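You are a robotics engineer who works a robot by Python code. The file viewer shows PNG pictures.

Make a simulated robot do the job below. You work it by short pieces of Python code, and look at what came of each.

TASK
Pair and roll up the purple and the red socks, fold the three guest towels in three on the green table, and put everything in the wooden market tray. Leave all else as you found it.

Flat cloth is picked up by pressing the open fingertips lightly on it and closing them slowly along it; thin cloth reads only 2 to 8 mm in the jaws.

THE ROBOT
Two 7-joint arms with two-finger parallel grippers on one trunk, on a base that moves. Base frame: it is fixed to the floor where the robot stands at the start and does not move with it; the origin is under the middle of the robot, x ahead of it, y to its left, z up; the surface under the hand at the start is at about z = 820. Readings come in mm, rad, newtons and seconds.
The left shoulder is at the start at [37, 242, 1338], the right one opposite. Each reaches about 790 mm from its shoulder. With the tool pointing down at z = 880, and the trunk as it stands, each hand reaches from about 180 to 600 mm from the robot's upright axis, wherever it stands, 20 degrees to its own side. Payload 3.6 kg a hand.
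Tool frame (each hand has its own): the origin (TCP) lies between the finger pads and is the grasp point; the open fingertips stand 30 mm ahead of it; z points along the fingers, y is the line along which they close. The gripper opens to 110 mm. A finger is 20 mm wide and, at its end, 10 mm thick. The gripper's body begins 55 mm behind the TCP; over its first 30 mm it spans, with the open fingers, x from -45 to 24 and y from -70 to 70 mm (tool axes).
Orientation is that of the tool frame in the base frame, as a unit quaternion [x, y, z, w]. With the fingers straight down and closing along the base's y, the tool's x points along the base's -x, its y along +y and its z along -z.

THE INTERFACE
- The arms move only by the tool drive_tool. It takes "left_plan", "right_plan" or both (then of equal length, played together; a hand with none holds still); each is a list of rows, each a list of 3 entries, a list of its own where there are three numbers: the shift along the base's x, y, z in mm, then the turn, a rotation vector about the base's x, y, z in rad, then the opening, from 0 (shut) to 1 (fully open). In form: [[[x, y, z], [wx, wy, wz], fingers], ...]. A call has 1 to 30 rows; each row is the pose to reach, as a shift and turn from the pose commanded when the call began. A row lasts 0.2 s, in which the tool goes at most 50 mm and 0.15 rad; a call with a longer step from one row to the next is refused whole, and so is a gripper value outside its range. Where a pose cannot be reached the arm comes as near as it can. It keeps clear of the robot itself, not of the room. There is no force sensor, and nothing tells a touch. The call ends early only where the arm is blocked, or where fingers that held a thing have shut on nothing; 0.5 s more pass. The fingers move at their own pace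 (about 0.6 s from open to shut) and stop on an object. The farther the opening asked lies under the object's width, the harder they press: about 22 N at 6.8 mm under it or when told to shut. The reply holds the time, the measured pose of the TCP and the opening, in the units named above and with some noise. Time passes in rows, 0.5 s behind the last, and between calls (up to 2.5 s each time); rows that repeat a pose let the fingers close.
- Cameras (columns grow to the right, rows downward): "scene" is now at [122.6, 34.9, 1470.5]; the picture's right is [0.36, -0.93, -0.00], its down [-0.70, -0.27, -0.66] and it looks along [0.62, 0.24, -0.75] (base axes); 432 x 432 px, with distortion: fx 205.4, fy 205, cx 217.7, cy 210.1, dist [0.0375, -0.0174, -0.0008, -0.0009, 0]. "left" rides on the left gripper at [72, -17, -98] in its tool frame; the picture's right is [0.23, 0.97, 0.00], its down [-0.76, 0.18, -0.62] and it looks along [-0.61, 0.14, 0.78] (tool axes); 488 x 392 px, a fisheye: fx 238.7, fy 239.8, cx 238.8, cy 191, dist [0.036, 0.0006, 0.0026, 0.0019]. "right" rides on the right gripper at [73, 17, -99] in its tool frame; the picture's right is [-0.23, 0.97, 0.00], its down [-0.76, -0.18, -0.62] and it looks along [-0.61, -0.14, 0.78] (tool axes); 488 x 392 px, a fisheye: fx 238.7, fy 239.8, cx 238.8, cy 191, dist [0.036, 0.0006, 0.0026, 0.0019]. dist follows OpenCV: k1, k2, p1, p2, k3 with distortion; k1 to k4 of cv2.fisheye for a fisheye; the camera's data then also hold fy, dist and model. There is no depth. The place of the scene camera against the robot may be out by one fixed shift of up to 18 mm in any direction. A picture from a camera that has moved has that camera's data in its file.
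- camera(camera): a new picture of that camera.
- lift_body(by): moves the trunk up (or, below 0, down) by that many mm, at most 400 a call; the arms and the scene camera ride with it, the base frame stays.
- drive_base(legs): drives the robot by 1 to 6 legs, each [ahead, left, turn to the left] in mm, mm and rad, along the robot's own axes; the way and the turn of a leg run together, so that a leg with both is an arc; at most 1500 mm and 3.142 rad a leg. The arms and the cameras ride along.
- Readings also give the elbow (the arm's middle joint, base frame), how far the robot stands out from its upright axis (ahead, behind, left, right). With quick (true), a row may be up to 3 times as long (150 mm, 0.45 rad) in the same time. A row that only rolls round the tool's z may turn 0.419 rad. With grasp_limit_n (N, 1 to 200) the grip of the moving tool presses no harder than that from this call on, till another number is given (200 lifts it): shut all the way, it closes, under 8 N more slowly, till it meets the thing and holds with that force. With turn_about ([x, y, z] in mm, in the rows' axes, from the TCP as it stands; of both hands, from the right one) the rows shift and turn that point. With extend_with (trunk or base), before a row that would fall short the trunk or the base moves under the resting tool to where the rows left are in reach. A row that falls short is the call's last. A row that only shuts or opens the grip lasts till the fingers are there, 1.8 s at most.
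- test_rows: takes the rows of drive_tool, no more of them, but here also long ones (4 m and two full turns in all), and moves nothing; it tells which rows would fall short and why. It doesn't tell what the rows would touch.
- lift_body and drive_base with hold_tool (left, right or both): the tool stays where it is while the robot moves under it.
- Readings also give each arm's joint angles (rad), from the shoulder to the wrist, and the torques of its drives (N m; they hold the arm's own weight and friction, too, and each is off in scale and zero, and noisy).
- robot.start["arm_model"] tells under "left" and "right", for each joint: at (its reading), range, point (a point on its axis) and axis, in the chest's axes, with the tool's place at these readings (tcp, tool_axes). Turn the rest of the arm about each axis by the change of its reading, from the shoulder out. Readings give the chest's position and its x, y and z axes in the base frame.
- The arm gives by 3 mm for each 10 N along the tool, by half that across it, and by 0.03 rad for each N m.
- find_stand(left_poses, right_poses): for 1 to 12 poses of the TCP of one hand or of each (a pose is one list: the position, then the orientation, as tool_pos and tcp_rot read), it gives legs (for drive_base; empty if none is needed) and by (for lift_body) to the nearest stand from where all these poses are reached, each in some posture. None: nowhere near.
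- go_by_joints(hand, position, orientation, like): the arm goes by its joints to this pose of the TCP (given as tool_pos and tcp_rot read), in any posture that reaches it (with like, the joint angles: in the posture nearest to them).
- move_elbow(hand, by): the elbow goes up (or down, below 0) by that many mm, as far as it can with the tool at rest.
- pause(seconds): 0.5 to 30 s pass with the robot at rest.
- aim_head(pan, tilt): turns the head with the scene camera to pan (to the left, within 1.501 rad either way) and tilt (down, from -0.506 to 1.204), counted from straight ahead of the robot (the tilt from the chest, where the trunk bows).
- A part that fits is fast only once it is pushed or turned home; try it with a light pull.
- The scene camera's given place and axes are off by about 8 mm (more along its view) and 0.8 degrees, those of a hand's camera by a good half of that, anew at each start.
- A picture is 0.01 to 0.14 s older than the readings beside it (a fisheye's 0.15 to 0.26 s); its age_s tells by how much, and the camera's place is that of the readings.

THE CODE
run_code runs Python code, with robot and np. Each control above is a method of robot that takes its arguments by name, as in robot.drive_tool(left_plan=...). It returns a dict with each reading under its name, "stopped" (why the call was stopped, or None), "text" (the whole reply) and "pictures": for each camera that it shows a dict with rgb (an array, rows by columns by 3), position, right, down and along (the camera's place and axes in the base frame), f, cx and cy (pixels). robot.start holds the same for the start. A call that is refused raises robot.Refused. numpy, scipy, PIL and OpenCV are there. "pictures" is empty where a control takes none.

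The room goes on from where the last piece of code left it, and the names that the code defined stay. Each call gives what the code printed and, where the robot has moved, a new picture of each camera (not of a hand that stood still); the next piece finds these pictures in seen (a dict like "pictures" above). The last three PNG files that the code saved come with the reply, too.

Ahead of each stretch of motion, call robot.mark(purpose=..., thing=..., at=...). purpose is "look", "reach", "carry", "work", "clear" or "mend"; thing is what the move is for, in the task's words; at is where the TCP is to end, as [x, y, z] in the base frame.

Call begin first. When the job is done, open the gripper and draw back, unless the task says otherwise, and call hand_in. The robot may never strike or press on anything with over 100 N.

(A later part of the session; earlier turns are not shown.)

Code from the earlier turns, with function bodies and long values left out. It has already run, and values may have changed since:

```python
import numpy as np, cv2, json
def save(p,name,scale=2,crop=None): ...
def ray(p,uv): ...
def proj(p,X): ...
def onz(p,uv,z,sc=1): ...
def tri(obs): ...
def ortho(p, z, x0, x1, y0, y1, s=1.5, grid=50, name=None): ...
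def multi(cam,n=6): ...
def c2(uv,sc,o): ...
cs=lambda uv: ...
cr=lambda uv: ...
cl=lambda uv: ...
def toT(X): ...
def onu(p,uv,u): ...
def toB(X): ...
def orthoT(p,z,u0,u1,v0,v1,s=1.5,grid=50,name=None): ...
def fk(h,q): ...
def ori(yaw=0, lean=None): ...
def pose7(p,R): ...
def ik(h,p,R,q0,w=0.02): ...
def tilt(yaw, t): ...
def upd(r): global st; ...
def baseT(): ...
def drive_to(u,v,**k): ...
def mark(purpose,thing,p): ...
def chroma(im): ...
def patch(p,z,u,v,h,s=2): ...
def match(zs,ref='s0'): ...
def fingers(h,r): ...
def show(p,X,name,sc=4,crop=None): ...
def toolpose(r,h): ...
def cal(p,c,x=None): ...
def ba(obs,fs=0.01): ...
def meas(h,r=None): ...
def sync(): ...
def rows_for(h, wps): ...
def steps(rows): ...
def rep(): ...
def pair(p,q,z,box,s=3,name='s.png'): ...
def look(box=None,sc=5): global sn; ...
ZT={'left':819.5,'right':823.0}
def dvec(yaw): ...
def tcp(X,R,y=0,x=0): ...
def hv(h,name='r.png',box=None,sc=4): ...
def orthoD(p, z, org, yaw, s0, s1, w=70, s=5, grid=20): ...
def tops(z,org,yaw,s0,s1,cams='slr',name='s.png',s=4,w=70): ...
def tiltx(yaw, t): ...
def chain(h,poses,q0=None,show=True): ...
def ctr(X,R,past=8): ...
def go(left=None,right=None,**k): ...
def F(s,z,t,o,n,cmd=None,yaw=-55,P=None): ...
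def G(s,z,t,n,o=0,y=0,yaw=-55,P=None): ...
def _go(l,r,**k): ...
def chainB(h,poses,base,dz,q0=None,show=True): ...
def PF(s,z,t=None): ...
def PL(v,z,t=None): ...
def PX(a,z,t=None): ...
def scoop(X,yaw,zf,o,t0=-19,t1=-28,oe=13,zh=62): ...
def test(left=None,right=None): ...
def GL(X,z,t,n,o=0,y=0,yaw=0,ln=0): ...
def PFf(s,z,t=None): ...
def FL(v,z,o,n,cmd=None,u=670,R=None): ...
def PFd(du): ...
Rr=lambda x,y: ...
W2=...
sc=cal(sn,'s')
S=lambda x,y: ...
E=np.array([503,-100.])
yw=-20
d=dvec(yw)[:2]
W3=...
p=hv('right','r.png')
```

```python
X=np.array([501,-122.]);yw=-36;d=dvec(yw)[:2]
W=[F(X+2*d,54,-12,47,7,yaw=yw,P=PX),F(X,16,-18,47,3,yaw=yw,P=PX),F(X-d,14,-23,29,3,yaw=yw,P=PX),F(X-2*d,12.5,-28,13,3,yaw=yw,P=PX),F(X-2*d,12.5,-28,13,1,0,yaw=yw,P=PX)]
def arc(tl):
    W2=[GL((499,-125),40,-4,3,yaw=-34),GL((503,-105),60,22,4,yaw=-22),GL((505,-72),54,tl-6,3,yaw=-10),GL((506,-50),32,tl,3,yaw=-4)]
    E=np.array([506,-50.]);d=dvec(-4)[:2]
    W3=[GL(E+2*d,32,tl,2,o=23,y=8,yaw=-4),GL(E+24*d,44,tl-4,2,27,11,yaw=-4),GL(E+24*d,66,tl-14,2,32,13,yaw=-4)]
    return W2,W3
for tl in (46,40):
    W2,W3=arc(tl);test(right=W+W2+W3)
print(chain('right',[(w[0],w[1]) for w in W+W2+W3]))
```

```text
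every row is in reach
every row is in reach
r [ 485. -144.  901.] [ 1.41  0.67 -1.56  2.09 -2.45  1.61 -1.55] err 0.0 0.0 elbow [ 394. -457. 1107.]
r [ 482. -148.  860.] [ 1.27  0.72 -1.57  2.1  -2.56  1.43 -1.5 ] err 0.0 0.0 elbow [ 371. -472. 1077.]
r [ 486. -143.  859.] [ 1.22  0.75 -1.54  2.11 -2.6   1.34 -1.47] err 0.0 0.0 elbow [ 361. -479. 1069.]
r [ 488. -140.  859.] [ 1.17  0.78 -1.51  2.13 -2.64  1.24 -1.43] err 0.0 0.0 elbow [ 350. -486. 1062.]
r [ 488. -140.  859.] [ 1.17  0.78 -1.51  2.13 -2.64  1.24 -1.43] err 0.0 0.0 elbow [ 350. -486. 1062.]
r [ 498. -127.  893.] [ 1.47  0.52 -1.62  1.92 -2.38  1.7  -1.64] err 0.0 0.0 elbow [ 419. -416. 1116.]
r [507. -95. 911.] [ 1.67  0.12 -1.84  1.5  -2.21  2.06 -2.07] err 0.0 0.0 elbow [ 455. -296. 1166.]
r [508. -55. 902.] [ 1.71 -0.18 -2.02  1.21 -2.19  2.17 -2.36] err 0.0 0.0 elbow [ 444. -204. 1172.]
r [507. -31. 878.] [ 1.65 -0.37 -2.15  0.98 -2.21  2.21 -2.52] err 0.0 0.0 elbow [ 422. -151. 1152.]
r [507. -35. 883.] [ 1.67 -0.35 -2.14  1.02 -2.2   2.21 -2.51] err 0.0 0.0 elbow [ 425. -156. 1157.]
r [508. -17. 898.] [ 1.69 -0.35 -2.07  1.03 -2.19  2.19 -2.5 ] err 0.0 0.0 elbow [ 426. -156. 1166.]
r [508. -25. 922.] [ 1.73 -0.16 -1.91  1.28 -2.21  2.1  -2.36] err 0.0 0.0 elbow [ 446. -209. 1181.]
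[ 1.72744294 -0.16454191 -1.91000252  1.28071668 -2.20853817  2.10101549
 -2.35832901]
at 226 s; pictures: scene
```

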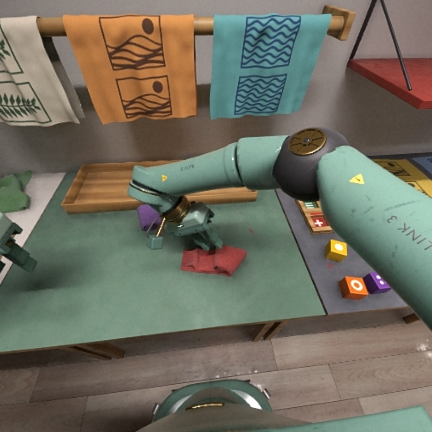

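```python
X=np.array([501,-122.]);yw=-37;d=dvec(yw)[:2]
W=[F(X+2*d,54,-12,44,7,yaw=yw,P=PX),F(X,15.5,-17,44,3,yaw=yw,P=PX),F(X-d,13.5,-22,28,3,yaw=yw,P=PX),F(X-2*d,12,-27,13,3,yaw=yw,P=PX),F(X-2*d,12,-27,13,1,0,yaw=yw,P=PX)]
mark('reach','red socks',W[-1][0])
go(right=W)
p=hv('right','r.png')
```

```text
left at [ 449.9  288.5 1000.2] err [-0.1 -1.5  0.2] [ 0.1 -0.  -0.2] open 45.4 q [ 2.23  1.29 -2.14  2.21  2.17 -1.72  1.4 ] elb [ 244.  489. 1228.]
right at [ 489.3 -140.6  862.6] err [ 1.2 -1.5  3.8] [ 0.4 -0.4  0.1] open 9.8 q [ 1.21  0.78 -1.55  2.13 -2.64  1.24 -1.4 ] elb [ 355. -487. 1070.]
at 232 s; pictures: scene, right, r.png
```

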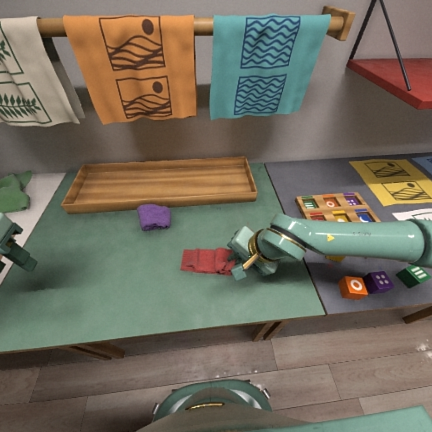

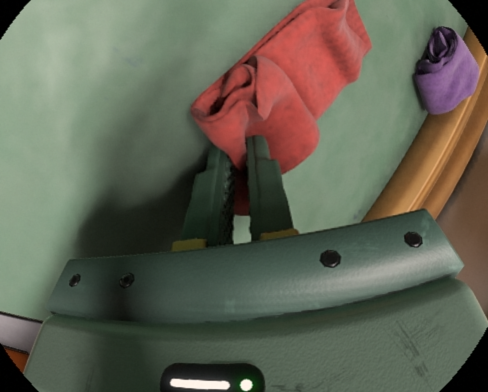

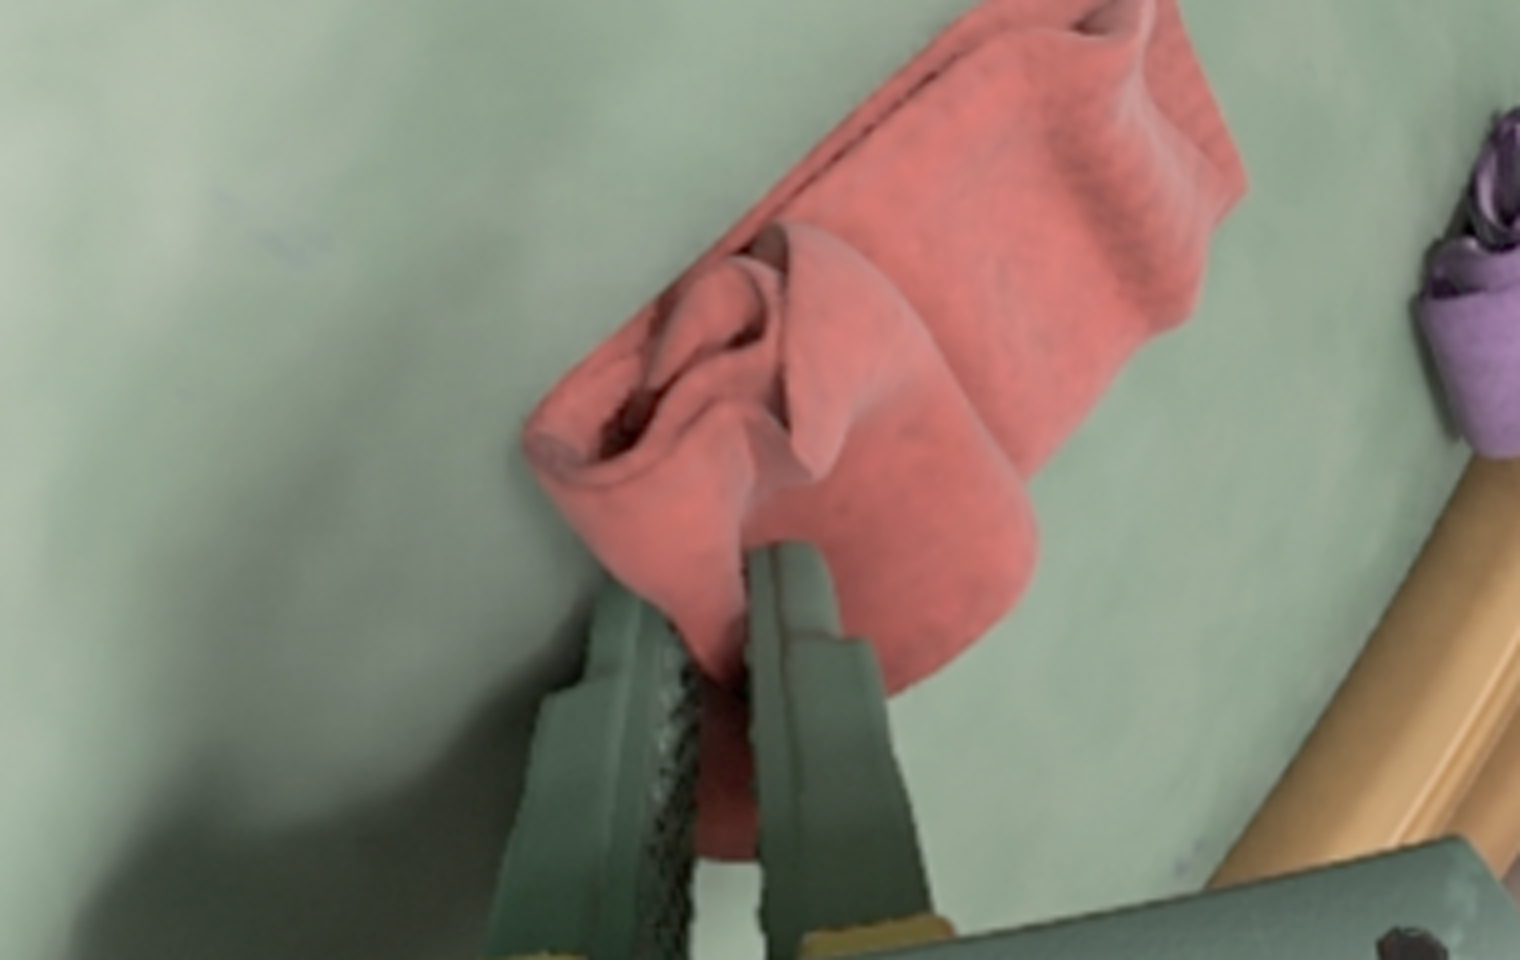

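```python
W2=[GL((499,-124),40,-4,3,yaw=-34),GL((502,-106),60,22,4,yaw=-21),GL((504,-76),54,39,3,yaw=-9),GL((505,-55),34,45,3,yaw=-4)]
mark('work','red socks',W2[-1][0])
go(right=W2)
p=hv('right','r.png')
look((160,215,260,305),9)
```

```text
left at [ 450.1  288.6 1000.2] err [ 0.1 -1.4  0.2] [ 0.1 -0.  -0.2] open 45.4 q [ 2.23  1.29 -2.14  2.21  2.17 -1.73  1.4 ] elb [ 244.  489. 1227.]
right at [506.8 -34.9 878.1] err [ 0.3 -1.1 -0.1] [-0.1  0.1 -0.4] open 7.6 q [ 1.61 -0.41 -2.16  0.9  -2.33  2.36 -2.65] elb [ 415. -140. 1140.]
at 239 s; pictures: scene, right, r.png, s.png
```

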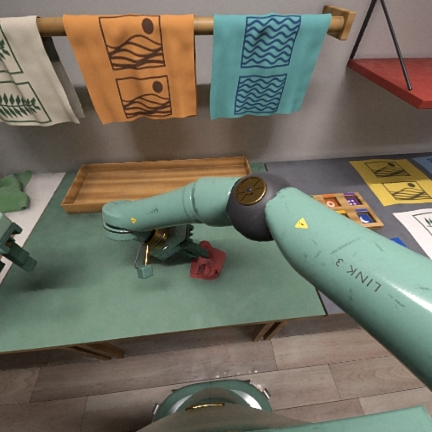

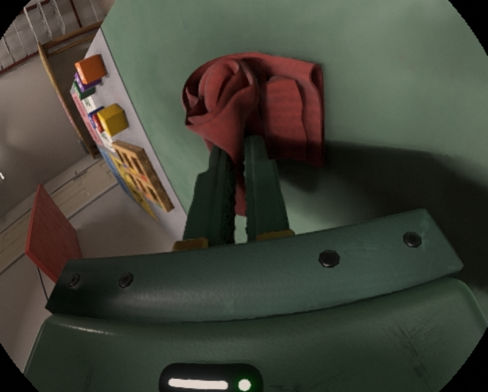

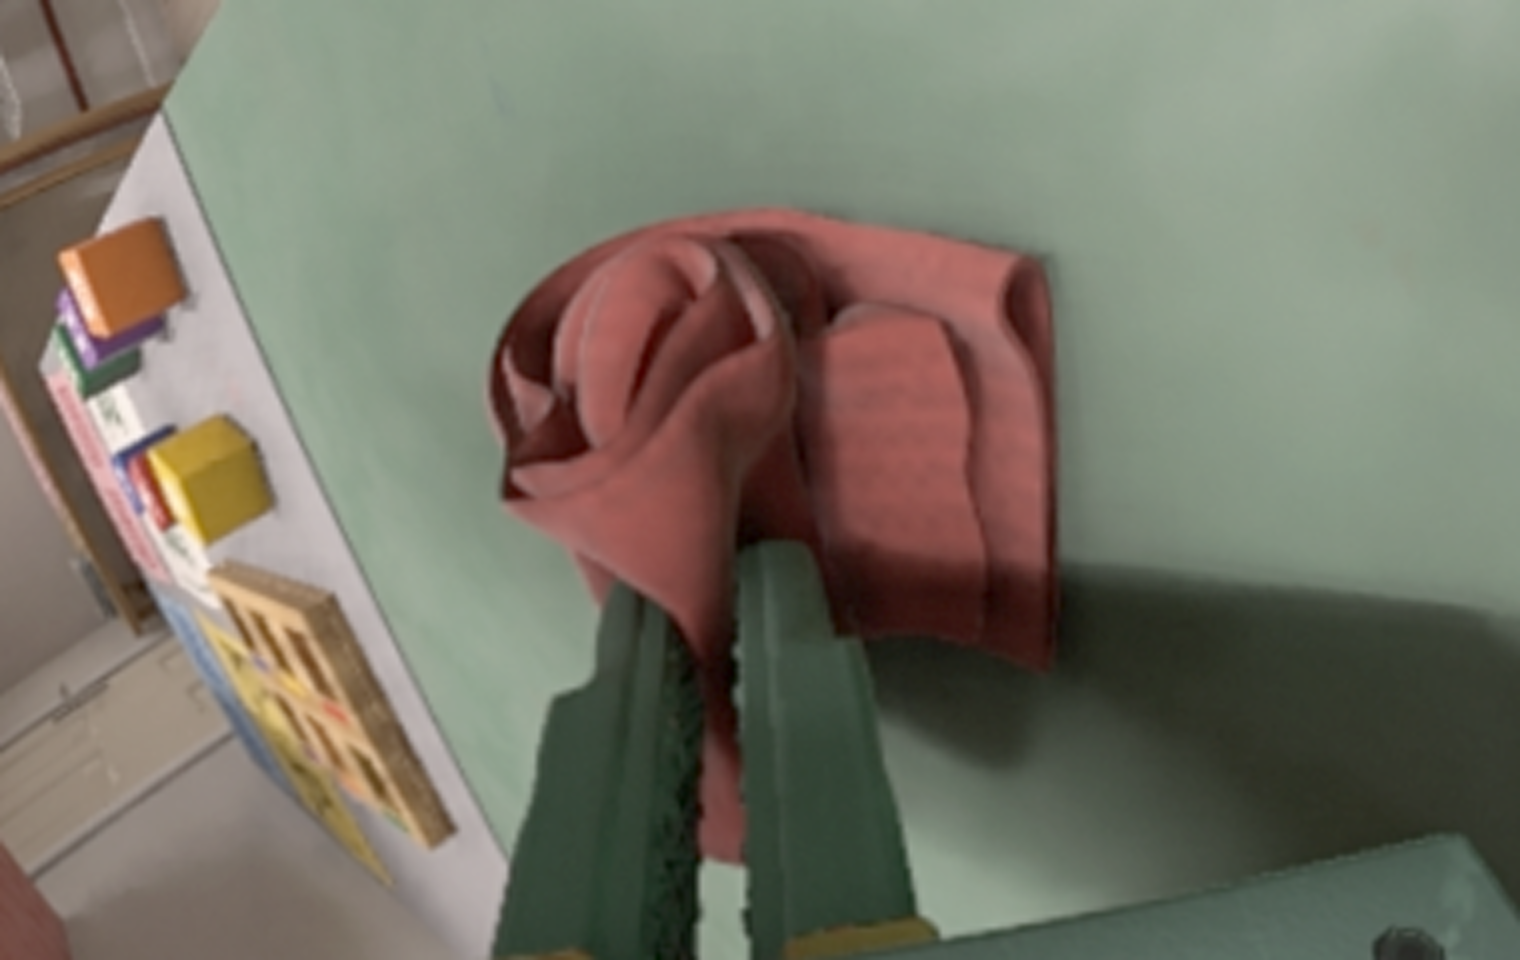

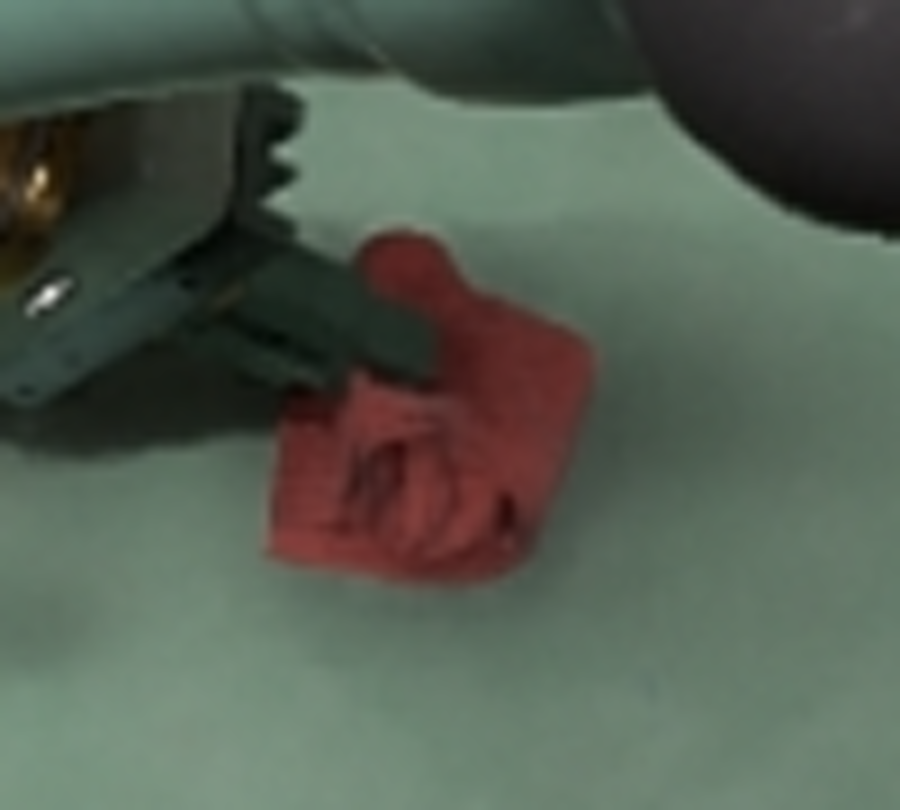

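```python
a=orthoT(p,ZT['right']+6,420,580,-180,40,4,20,'t.png')
sc=cal(sn,'s');S=lambda x,y:(160+(x+.5)/9-.5,215+(y+.5)/9-.5)
for px,z in [((265,555),3),((530,555),20),((597,350),20),((400,232),45),((350,380),40)]:
    print(px,toT(onz(sc,S(*px),ZT['right']+z)).round(0))
```

```text
(265, 555) [[463. -18. 826.]]
(530, 555) [[449. -92. 843.]]
(597, 350) [[ 510. -118.  843.]]
(400, 232) [[541. -62. 868.]]
(350, 380) [[496. -45. 863.]]
at 239 s; pictures: t.png
```

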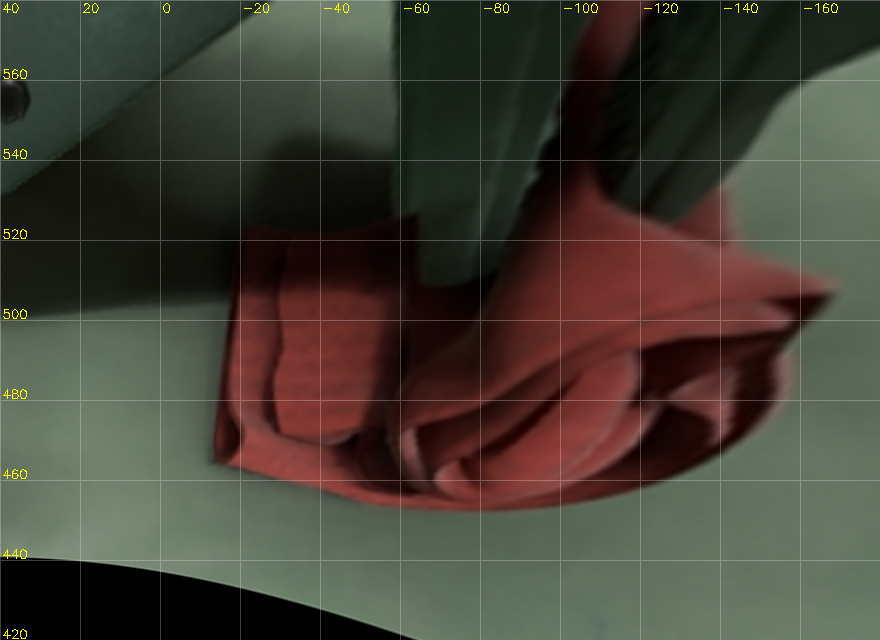

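```python
E=np.array([499,-52.]);yw=-5;d=dvec(yw)[:2]
W3=[GL(E,32,44,2,yaw=yw),GL(E+2*d,33,43,2,o=24,y=8,yaw=yw),GL(E+20*d,48,38,2,28,11,yaw=yw),GL(E+16*d,72,26,2,36,14,yaw=-8)]
test(right=W3)
mark('clear','red socks',W3[-1][0])
go(right=W3)
p=hv('right','r.png')
look((160,215,260,305),9)
a=orthoT(p,ZT['right']+25,420,580,-180,40,4,20,'t.png')
```

```text
every row is in reach
left at [450.1 288.8 999.9] err [ 0.1 -1.2 -0.1] [ 0.1 -0.  -0.2] open 45.4 q [ 2.23  1.29 -2.14  2.21  2.17 -1.73  1.4 ] elb [ 244.  489. 1227.]
right at [501.1 -36.1 928.5] err [ 0.6 -0.6  0.4] [-0.  -0.1 -0.1] open 36.1 q [ 1.69 -0.1  -1.83  1.35 -2.31  2.21 -2.33] elb [ 450. -227. 1171.]
at 241 s; pictures: scene, right, r.png, s.png, t.png
```

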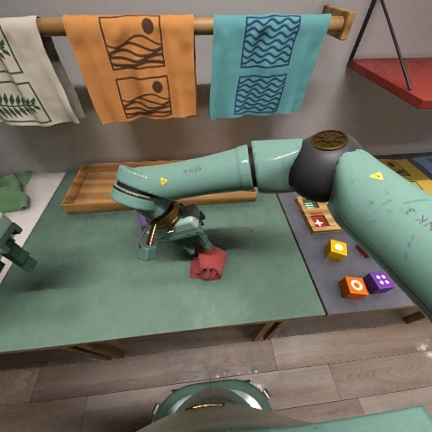

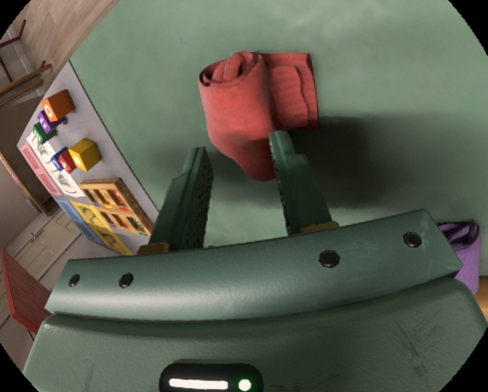

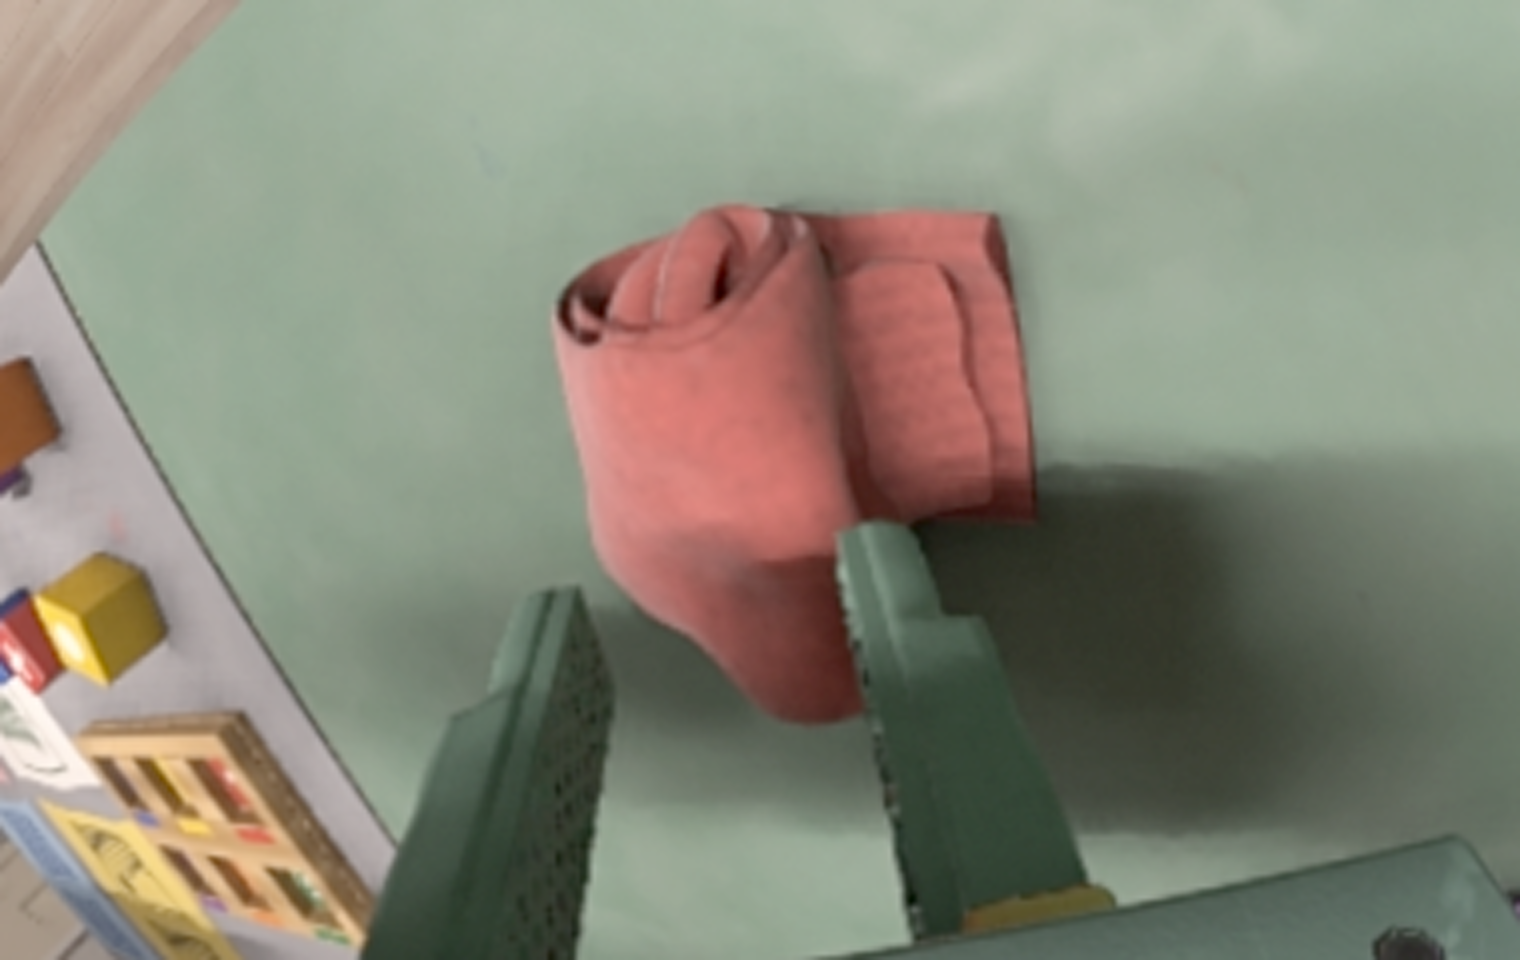

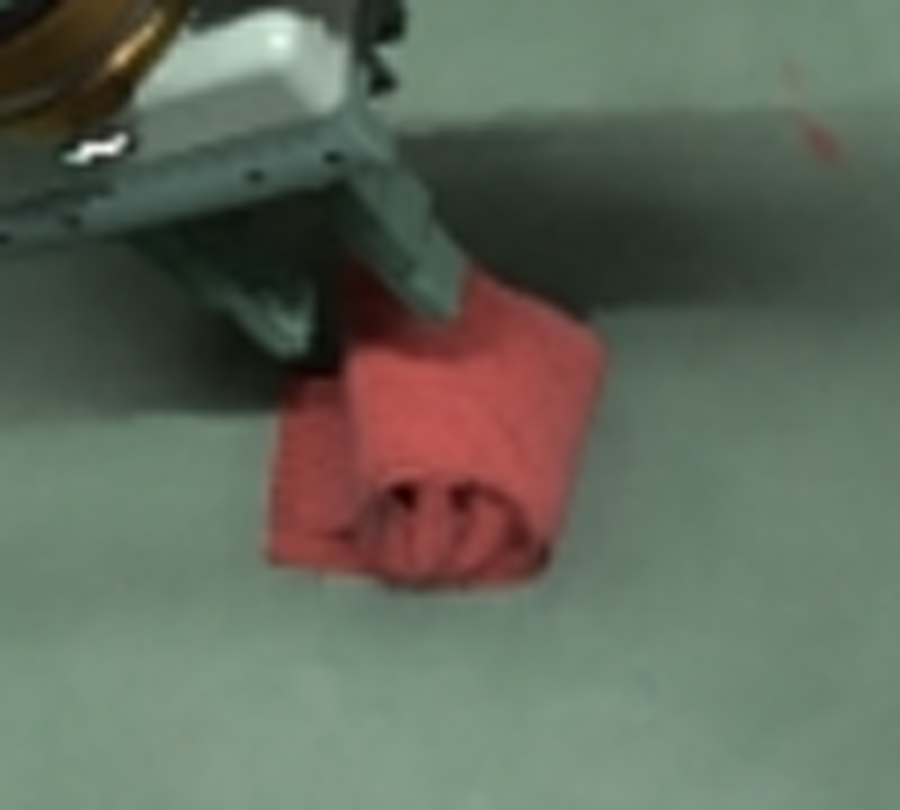

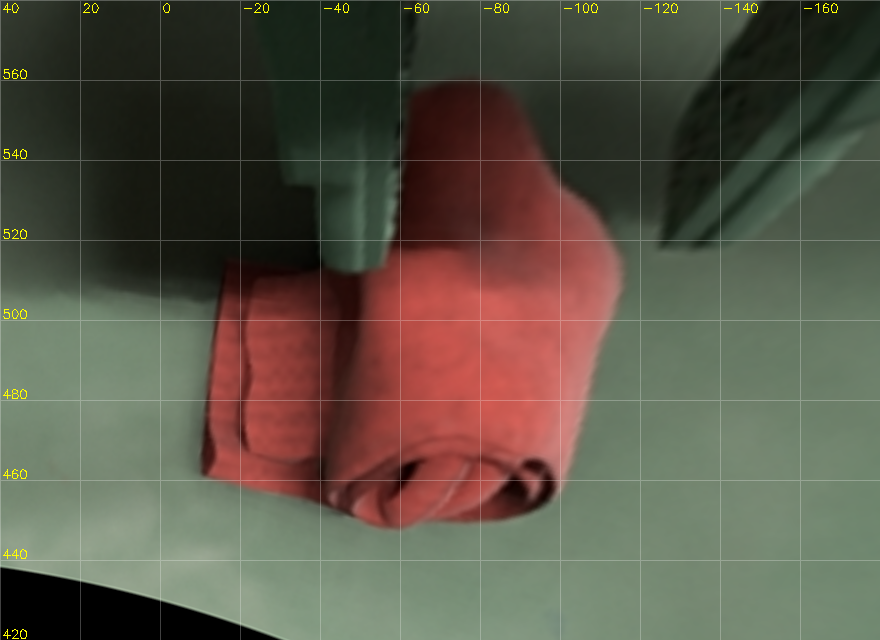

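```python
X=np.array([494,-73.]);yw=-12
W=scoop(X,yw,21,54,-19,-30,16,64)
E=np.array([650,-112.]);y2=-6;d=dvec(y2)[:2]
W2=[GL((496,-76),50,-12,3,yaw=-12),GL((560,-130),82,0,4,yaw=-9,ln=4),GL(E-52*d,70,16,4,yaw=y2,ln=9),GL(E-24*d,52,30,2,yaw=y2,ln=10),GL(E,34,44,3,yaw=y2,ln=10)]
W3=[GL(E+2*d,35,43,2,o=30,y=8,yaw=y2,ln=10),GL(E+18*d,54,38,2,36,11,yaw=y2,ln=10),GL(E+10*d-[20,0],90,24,3,40,14,yaw=y2,ln=10)]
test(right=W+W2+W3)
print(chain('right',[(w[0],w[1]) for w in W+W2+W3]))
```

```text
right hand would fall short: row 10, 11 (row 10: joint 2 at its end (1 is at the shoulder); short by 12.0 mm and 0.07 rad; another posture of the arm reaches the last pose; with extend_with the robot looks for a place from which the rows are in reach)
r [ 487. -105.  908.] [ 1.29  0.59 -1.4   2.02 -2.41  1.62 -2.03] err 0.0 0.0 elbow [ 395. -437. 1076.]
r [ 487. -108.  864.] [ 1.18  0.61 -1.42  1.97 -2.46  1.49 -2.04] err 0.0 0.0 elbow [ 380. -442. 1051.]
r [ 488. -102.  862.] [ 1.12  0.63 -1.37  1.98 -2.44  1.39 -2.04] err 0.0 0.0 elbow [ 368. -449. 1040.]
r [489. -97. 861.] [ 1.05  0.66 -1.32  1.99 -2.41  1.28 -2.05] err 0.0 0.0 elbow [ 355. -456. 1030.]
r [489. -96. 862.] [ 1.05  0.66 -1.32  1.99 -2.41  1.28 -2.05] err 0.0 0.0 elbow [ 356. -456. 1030.]
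r [495. -82. 902.] [ 1.36  0.47 -1.48  1.91 -2.42  1.68 -2.02] err 0.0 0.0 elbow [ 417. -402. 1086.]
r [ 558. -130.  935.] [ 1.57  0.44 -1.57  1.71 -2.36  1.83 -2.28] err 0.0 0.0 elbow [ 434. -394. 1142.]
r [ 641. -155.  921.] [ 1.66  0.23 -1.77  1.27 -2.42  1.89 -2.54] err 0.0 0.0 elbow [ 453. -329. 1163.]
r [ 645. -120.  901.] [ 1.64 -0.08 -1.93  0.91 -2.46  2.02 -2.63] err 0.0 0.0 elbow [ 450. -235. 1151.]
r [648. -91. 878.] [ 1.44 -0.38 -1.86  0.38 -2.84  2.19 -2.92] err 10.9 3.0 elbow [ 409. -145. 1104.]
r [647. -95. 885.] [ 1.46 -0.38 -1.85  0.37 -2.84  2.2  -2.94] err 6.8 1.8 elbow [ 410. -145. 1107.]
r [648. -84. 907.] [ 1.5  -0.38 -1.78  0.39 -2.84  2.21 -2.96] err 1.4 0.4 elbow [ 414. -144. 1121.]
r [ 625. -102.  946.] [ 1.58  0.03 -1.6   1.14 -2.82  2.3  -2.75] err 0.0 0.0 elbow [ 453. -268. 1144.]
[ 1.58218268  0.03159436 -1.59840927  1.14364118 -2.82484466  2.30456751
 -2.74830724]
at 241 s; pictures: scene
```

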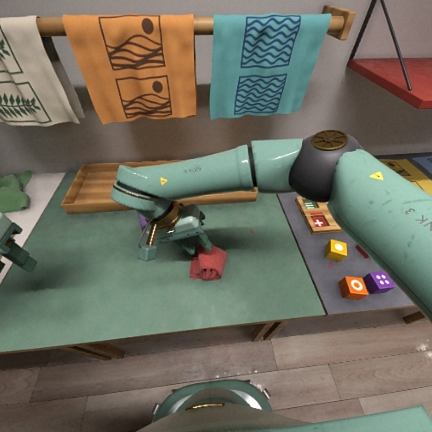

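```python
E=np.array([650,-155.]);y2=-6;d=dvec(y2)[:2]
W2=[GL((496,-76),50,-12,3,yaw=-12),GL((565,-150),84,0,4,yaw=-9,ln=4),GL(E-52*d,70,16,4,yaw=y2,ln=9),GL(E-24*d,52,30,2,yaw=y2,ln=10),GL(E,35,44,3,yaw=y2,ln=10)]
W3=[GL(E+2*d,36,43,2,o=30,y=8,yaw=y2,ln=10),GL(E+18*d,55,38,2,36,11,yaw=y2,ln=10),GL(E+10*d-[20,0],90,24,3,40,14,yaw=y2,ln=10)]
test(right=W+W2+W3)
mark('reach','red socks',W[-1][0])
go(right=W)
p=hv('right','r.png')
```

```text
every row is in reach
left at [ 449.7  288.6 1000.4] err [-0.3 -1.4  0.4] [ 0.1 -0.  -0.2] open 45.4 q [ 2.23  1.29 -2.14  2.21  2.17 -1.73  1.4 ] elb [ 244.  489. 1228.]
right at [490.  -98.3 865.5] err [ 1.  -1.9  3.5] [ 0.4  0.1 -0.1] open 11.2 q [ 1.04  0.66 -1.29  1.99 -2.41  1.3  -2.07] elb [ 353. -457. 1028.]
at 248 s; pictures: scene, right, r.png
```

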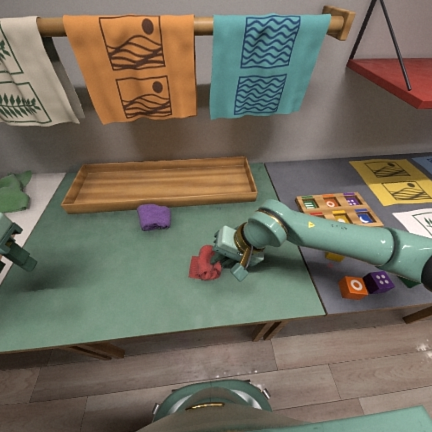

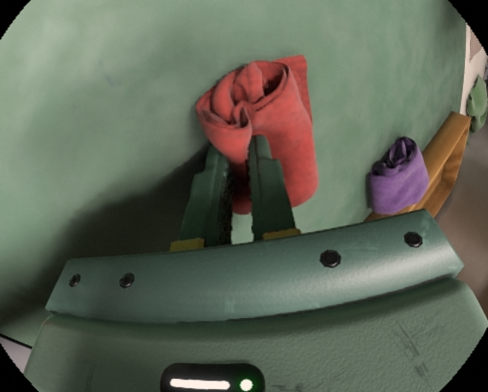

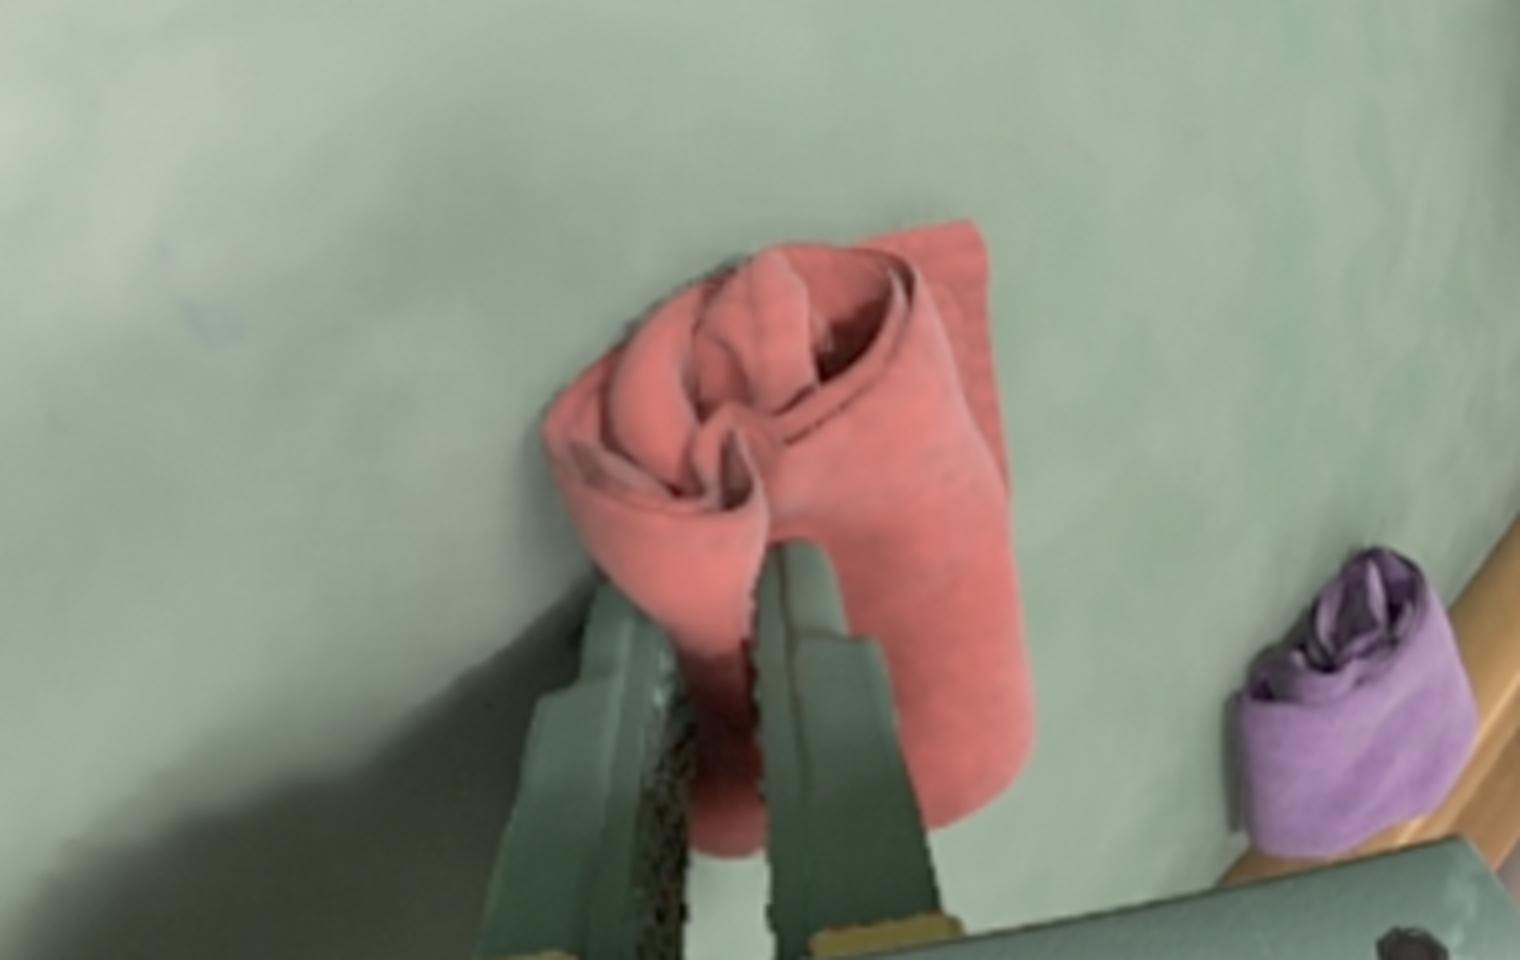

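```python
W2=[GL((496,-76),48,-12,3,yaw=-12),GL((570,-135),76,0,4,yaw=-9,ln=4),GL(E-46*d,66,16,4,yaw=y2,ln=9)]
mark('work','red socks',GL(E,35,44,3,yaw=y2,ln=10)[0])
go(right=W2)
p=hv('right','r.png')
look((190,170,290,260),9)
```

```text
left at [ 450.2  288.9 1000. ] err [ 0.2 -1.1  0. ] [ 0.1 -0.  -0.2] open 45.4 q [ 2.23  1.29 -2.14  2.21  2.17 -1.73  1.4 ] elb [ 244.  489. 1227.]
right at [ 642.1 -192.7  918.6] err [ 0.5 -0.7  1.1] [-0.1 -0.2 -0. ] open 9.4 q [ 1.67  0.33 -1.78  1.35 -2.41  1.85 -2.54] elb [ 446. -362. 1166.]
at 254 s; pictures: scene, right, r.png, s.png
```

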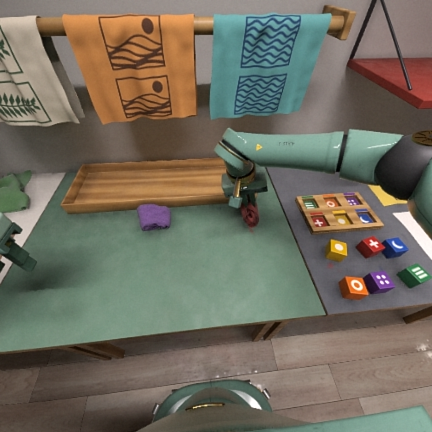

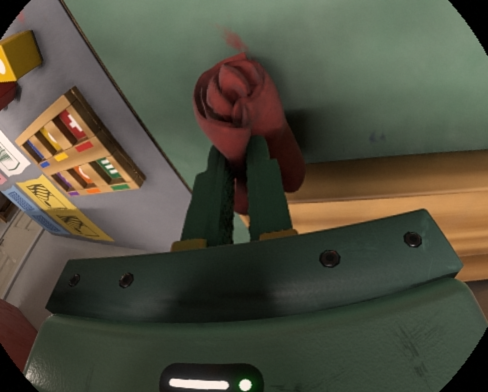

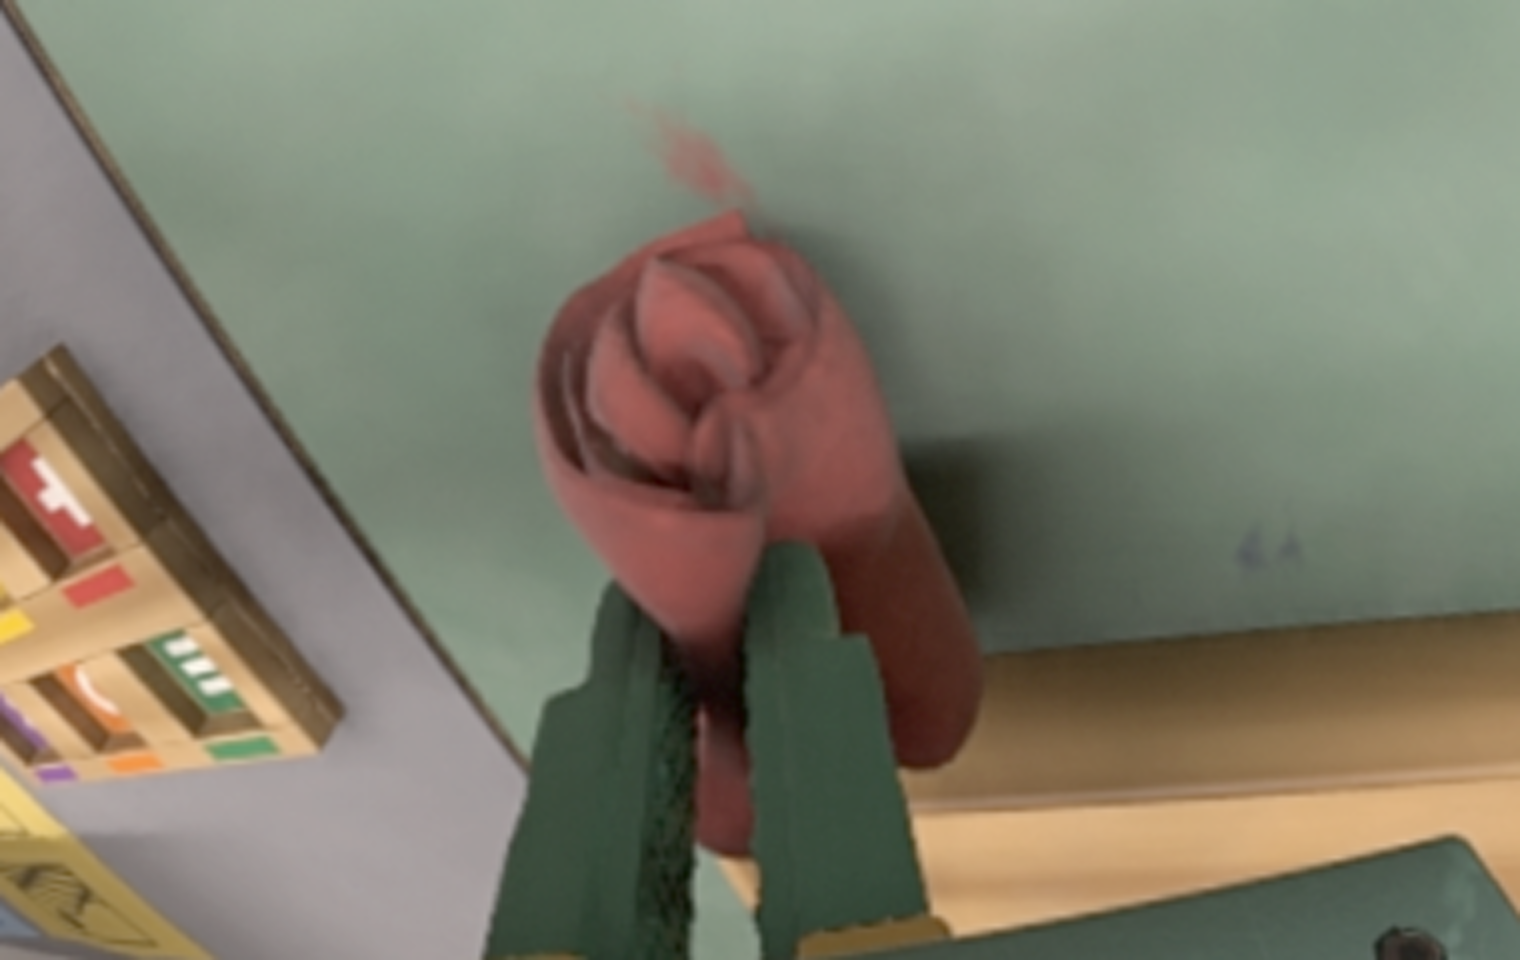

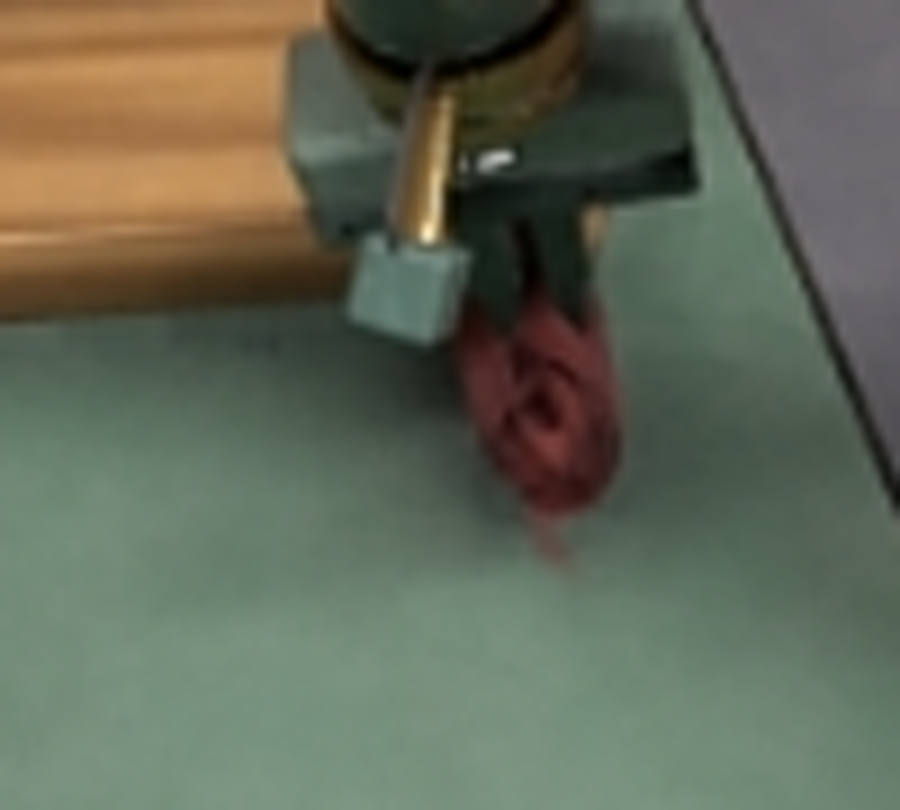

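```python
tip=toT(onz(p,Rr(740,212),ZT['right']+3))[0];print(tip)
E=np.array([653,tip[1]+32]);print(E)
W2=[GL(E-20*d,50,30,2,yaw=y2,ln=10),GL(E,35,44,3,yaw=y2,ln=10)]
W3=[GL(E+2*d,36,43,2,o=30,y=8,yaw=y2,ln=10),GL(E+18*d,55,38,2,36,11,yaw=y2,ln=10),GL(E+10*d-[20,0],90,24,3,40,14,yaw=y2,ln=10)]
test(right=W2+W3)
go(right=W2)
p=hv('right','r.png')
look((190,170,290,260),9)
```

```text
[ 607.9 -198.8  826. ]
[ 653.  -166.8]
every row is in reach
left at [ 450.2  288.7 1000.2] err [ 0.2 -1.3  0.2] [ 0.1 -0.  -0.2] open 45.4 q [ 2.23  1.29 -2.14  2.21  2.17 -1.72  1.4 ] elb [ 244.  489. 1228.]
right at [ 652.3 -146.3  879.8] err [ 0.8 -0.6  0.5] [ 0.1  0.2 -0.2] open 8.8 q [ 1.54 -0.29 -2.21  0.49 -2.4   2.08 -2.84] elb [ 427. -175. 1119.]
at 257 s; pictures: scene, right, r.png, s.png
```

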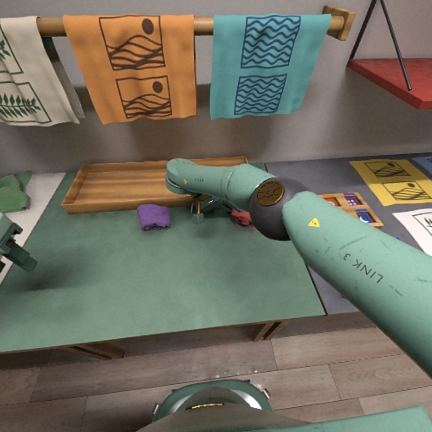

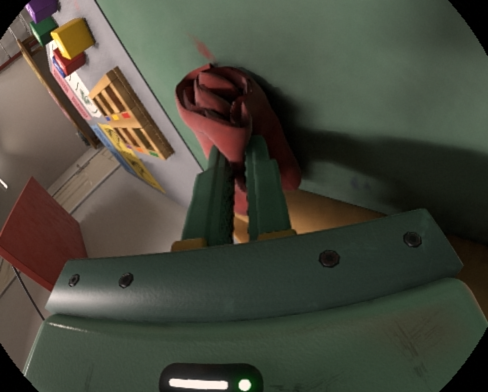

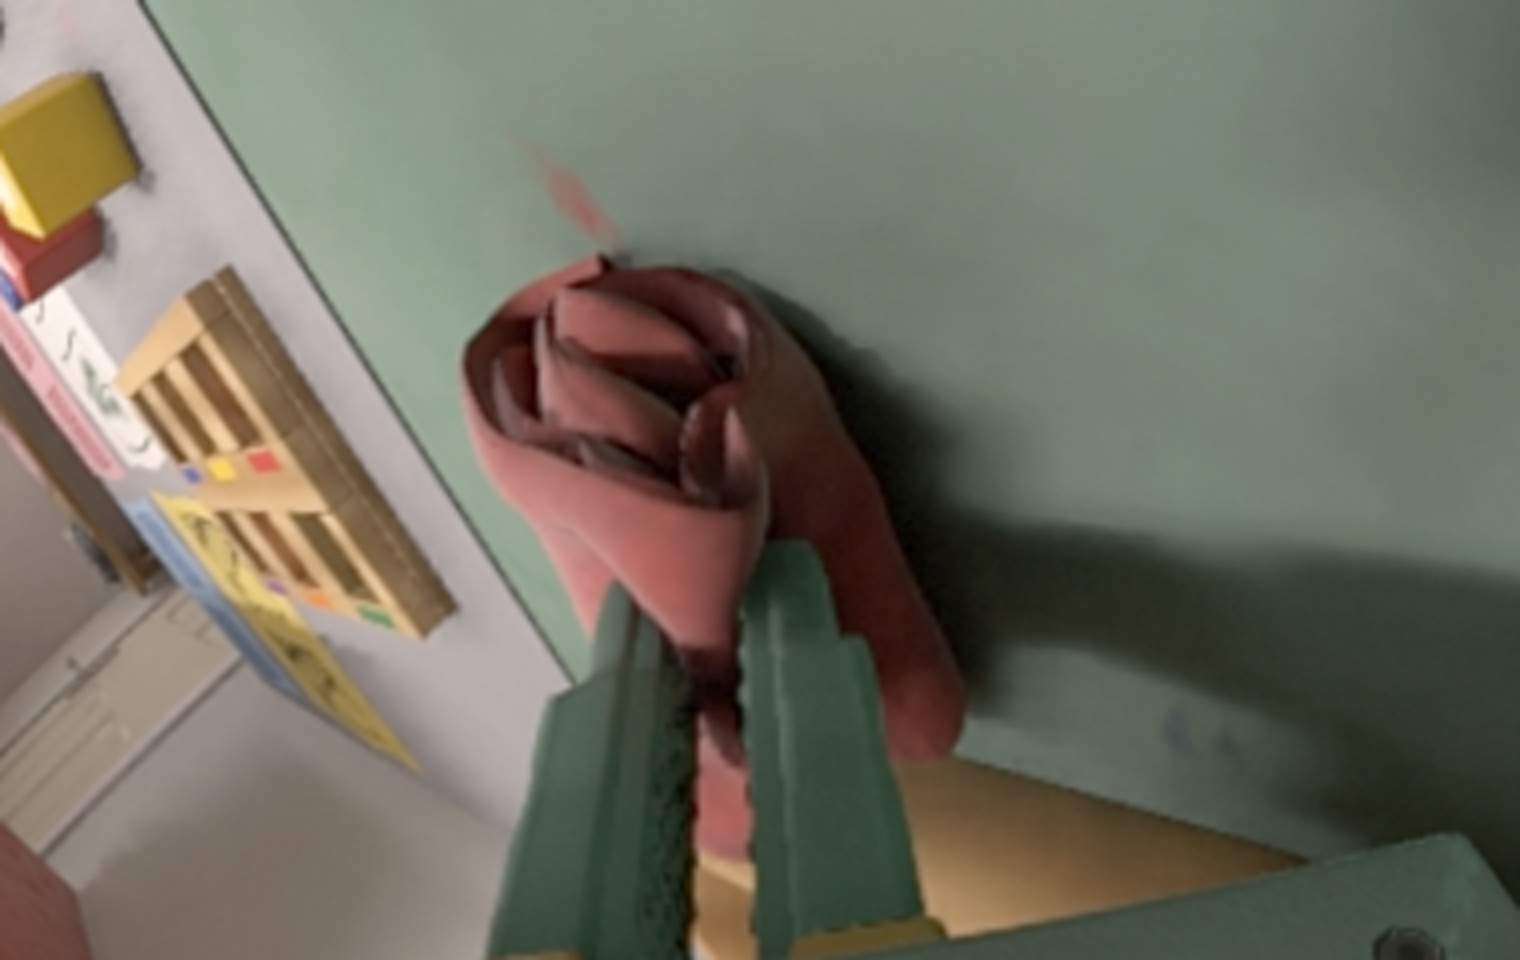

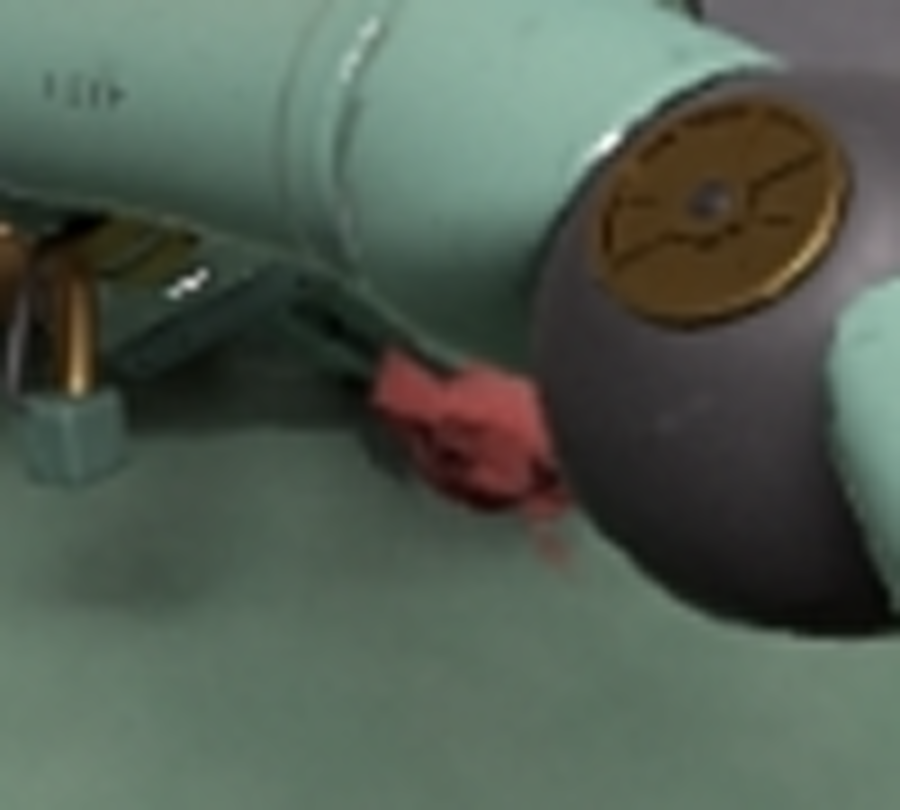

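```python
W3=[GL(E+1*d,36,43,2,o=30,y=8,yaw=y2,ln=10),GL(E+16*d,56,38,2,36,11,yaw=y2,ln=10),GL(E+0*d-[25,0],100,22,3,40,14,yaw=y2,ln=12),(np.array([585,-270,1000.]),ori(0,[0,-25,0]),40,5)]
test(right=W3)
mark('clear','red socks',W3[-1][0])
go(right=W3)
p=hv('right','r.png')
look((190,170,290,260),9)
```

```text
every row is in reach
left at [ 450.1  288.8 1000.1] err [ 0.1 -1.2  0.1] [ 0.1 -0.  -0.2] open 45.4 q [ 2.23  1.29 -2.14  2.21  2.17 -1.72  1.4 ] elb [ 244.  489. 1228.]
right at [ 585.8 -270.8 1000.2] err [ 0.8 -0.8  0.2] [-0.1  0.  -0.1] open 38.9 q [ 1.79  0.92 -1.71  2.04 -2.43  1.56 -2.4 ] elb [ 356. -518. 1199.]
at 260 s; pictures: scene, right, r.png, s.png
```

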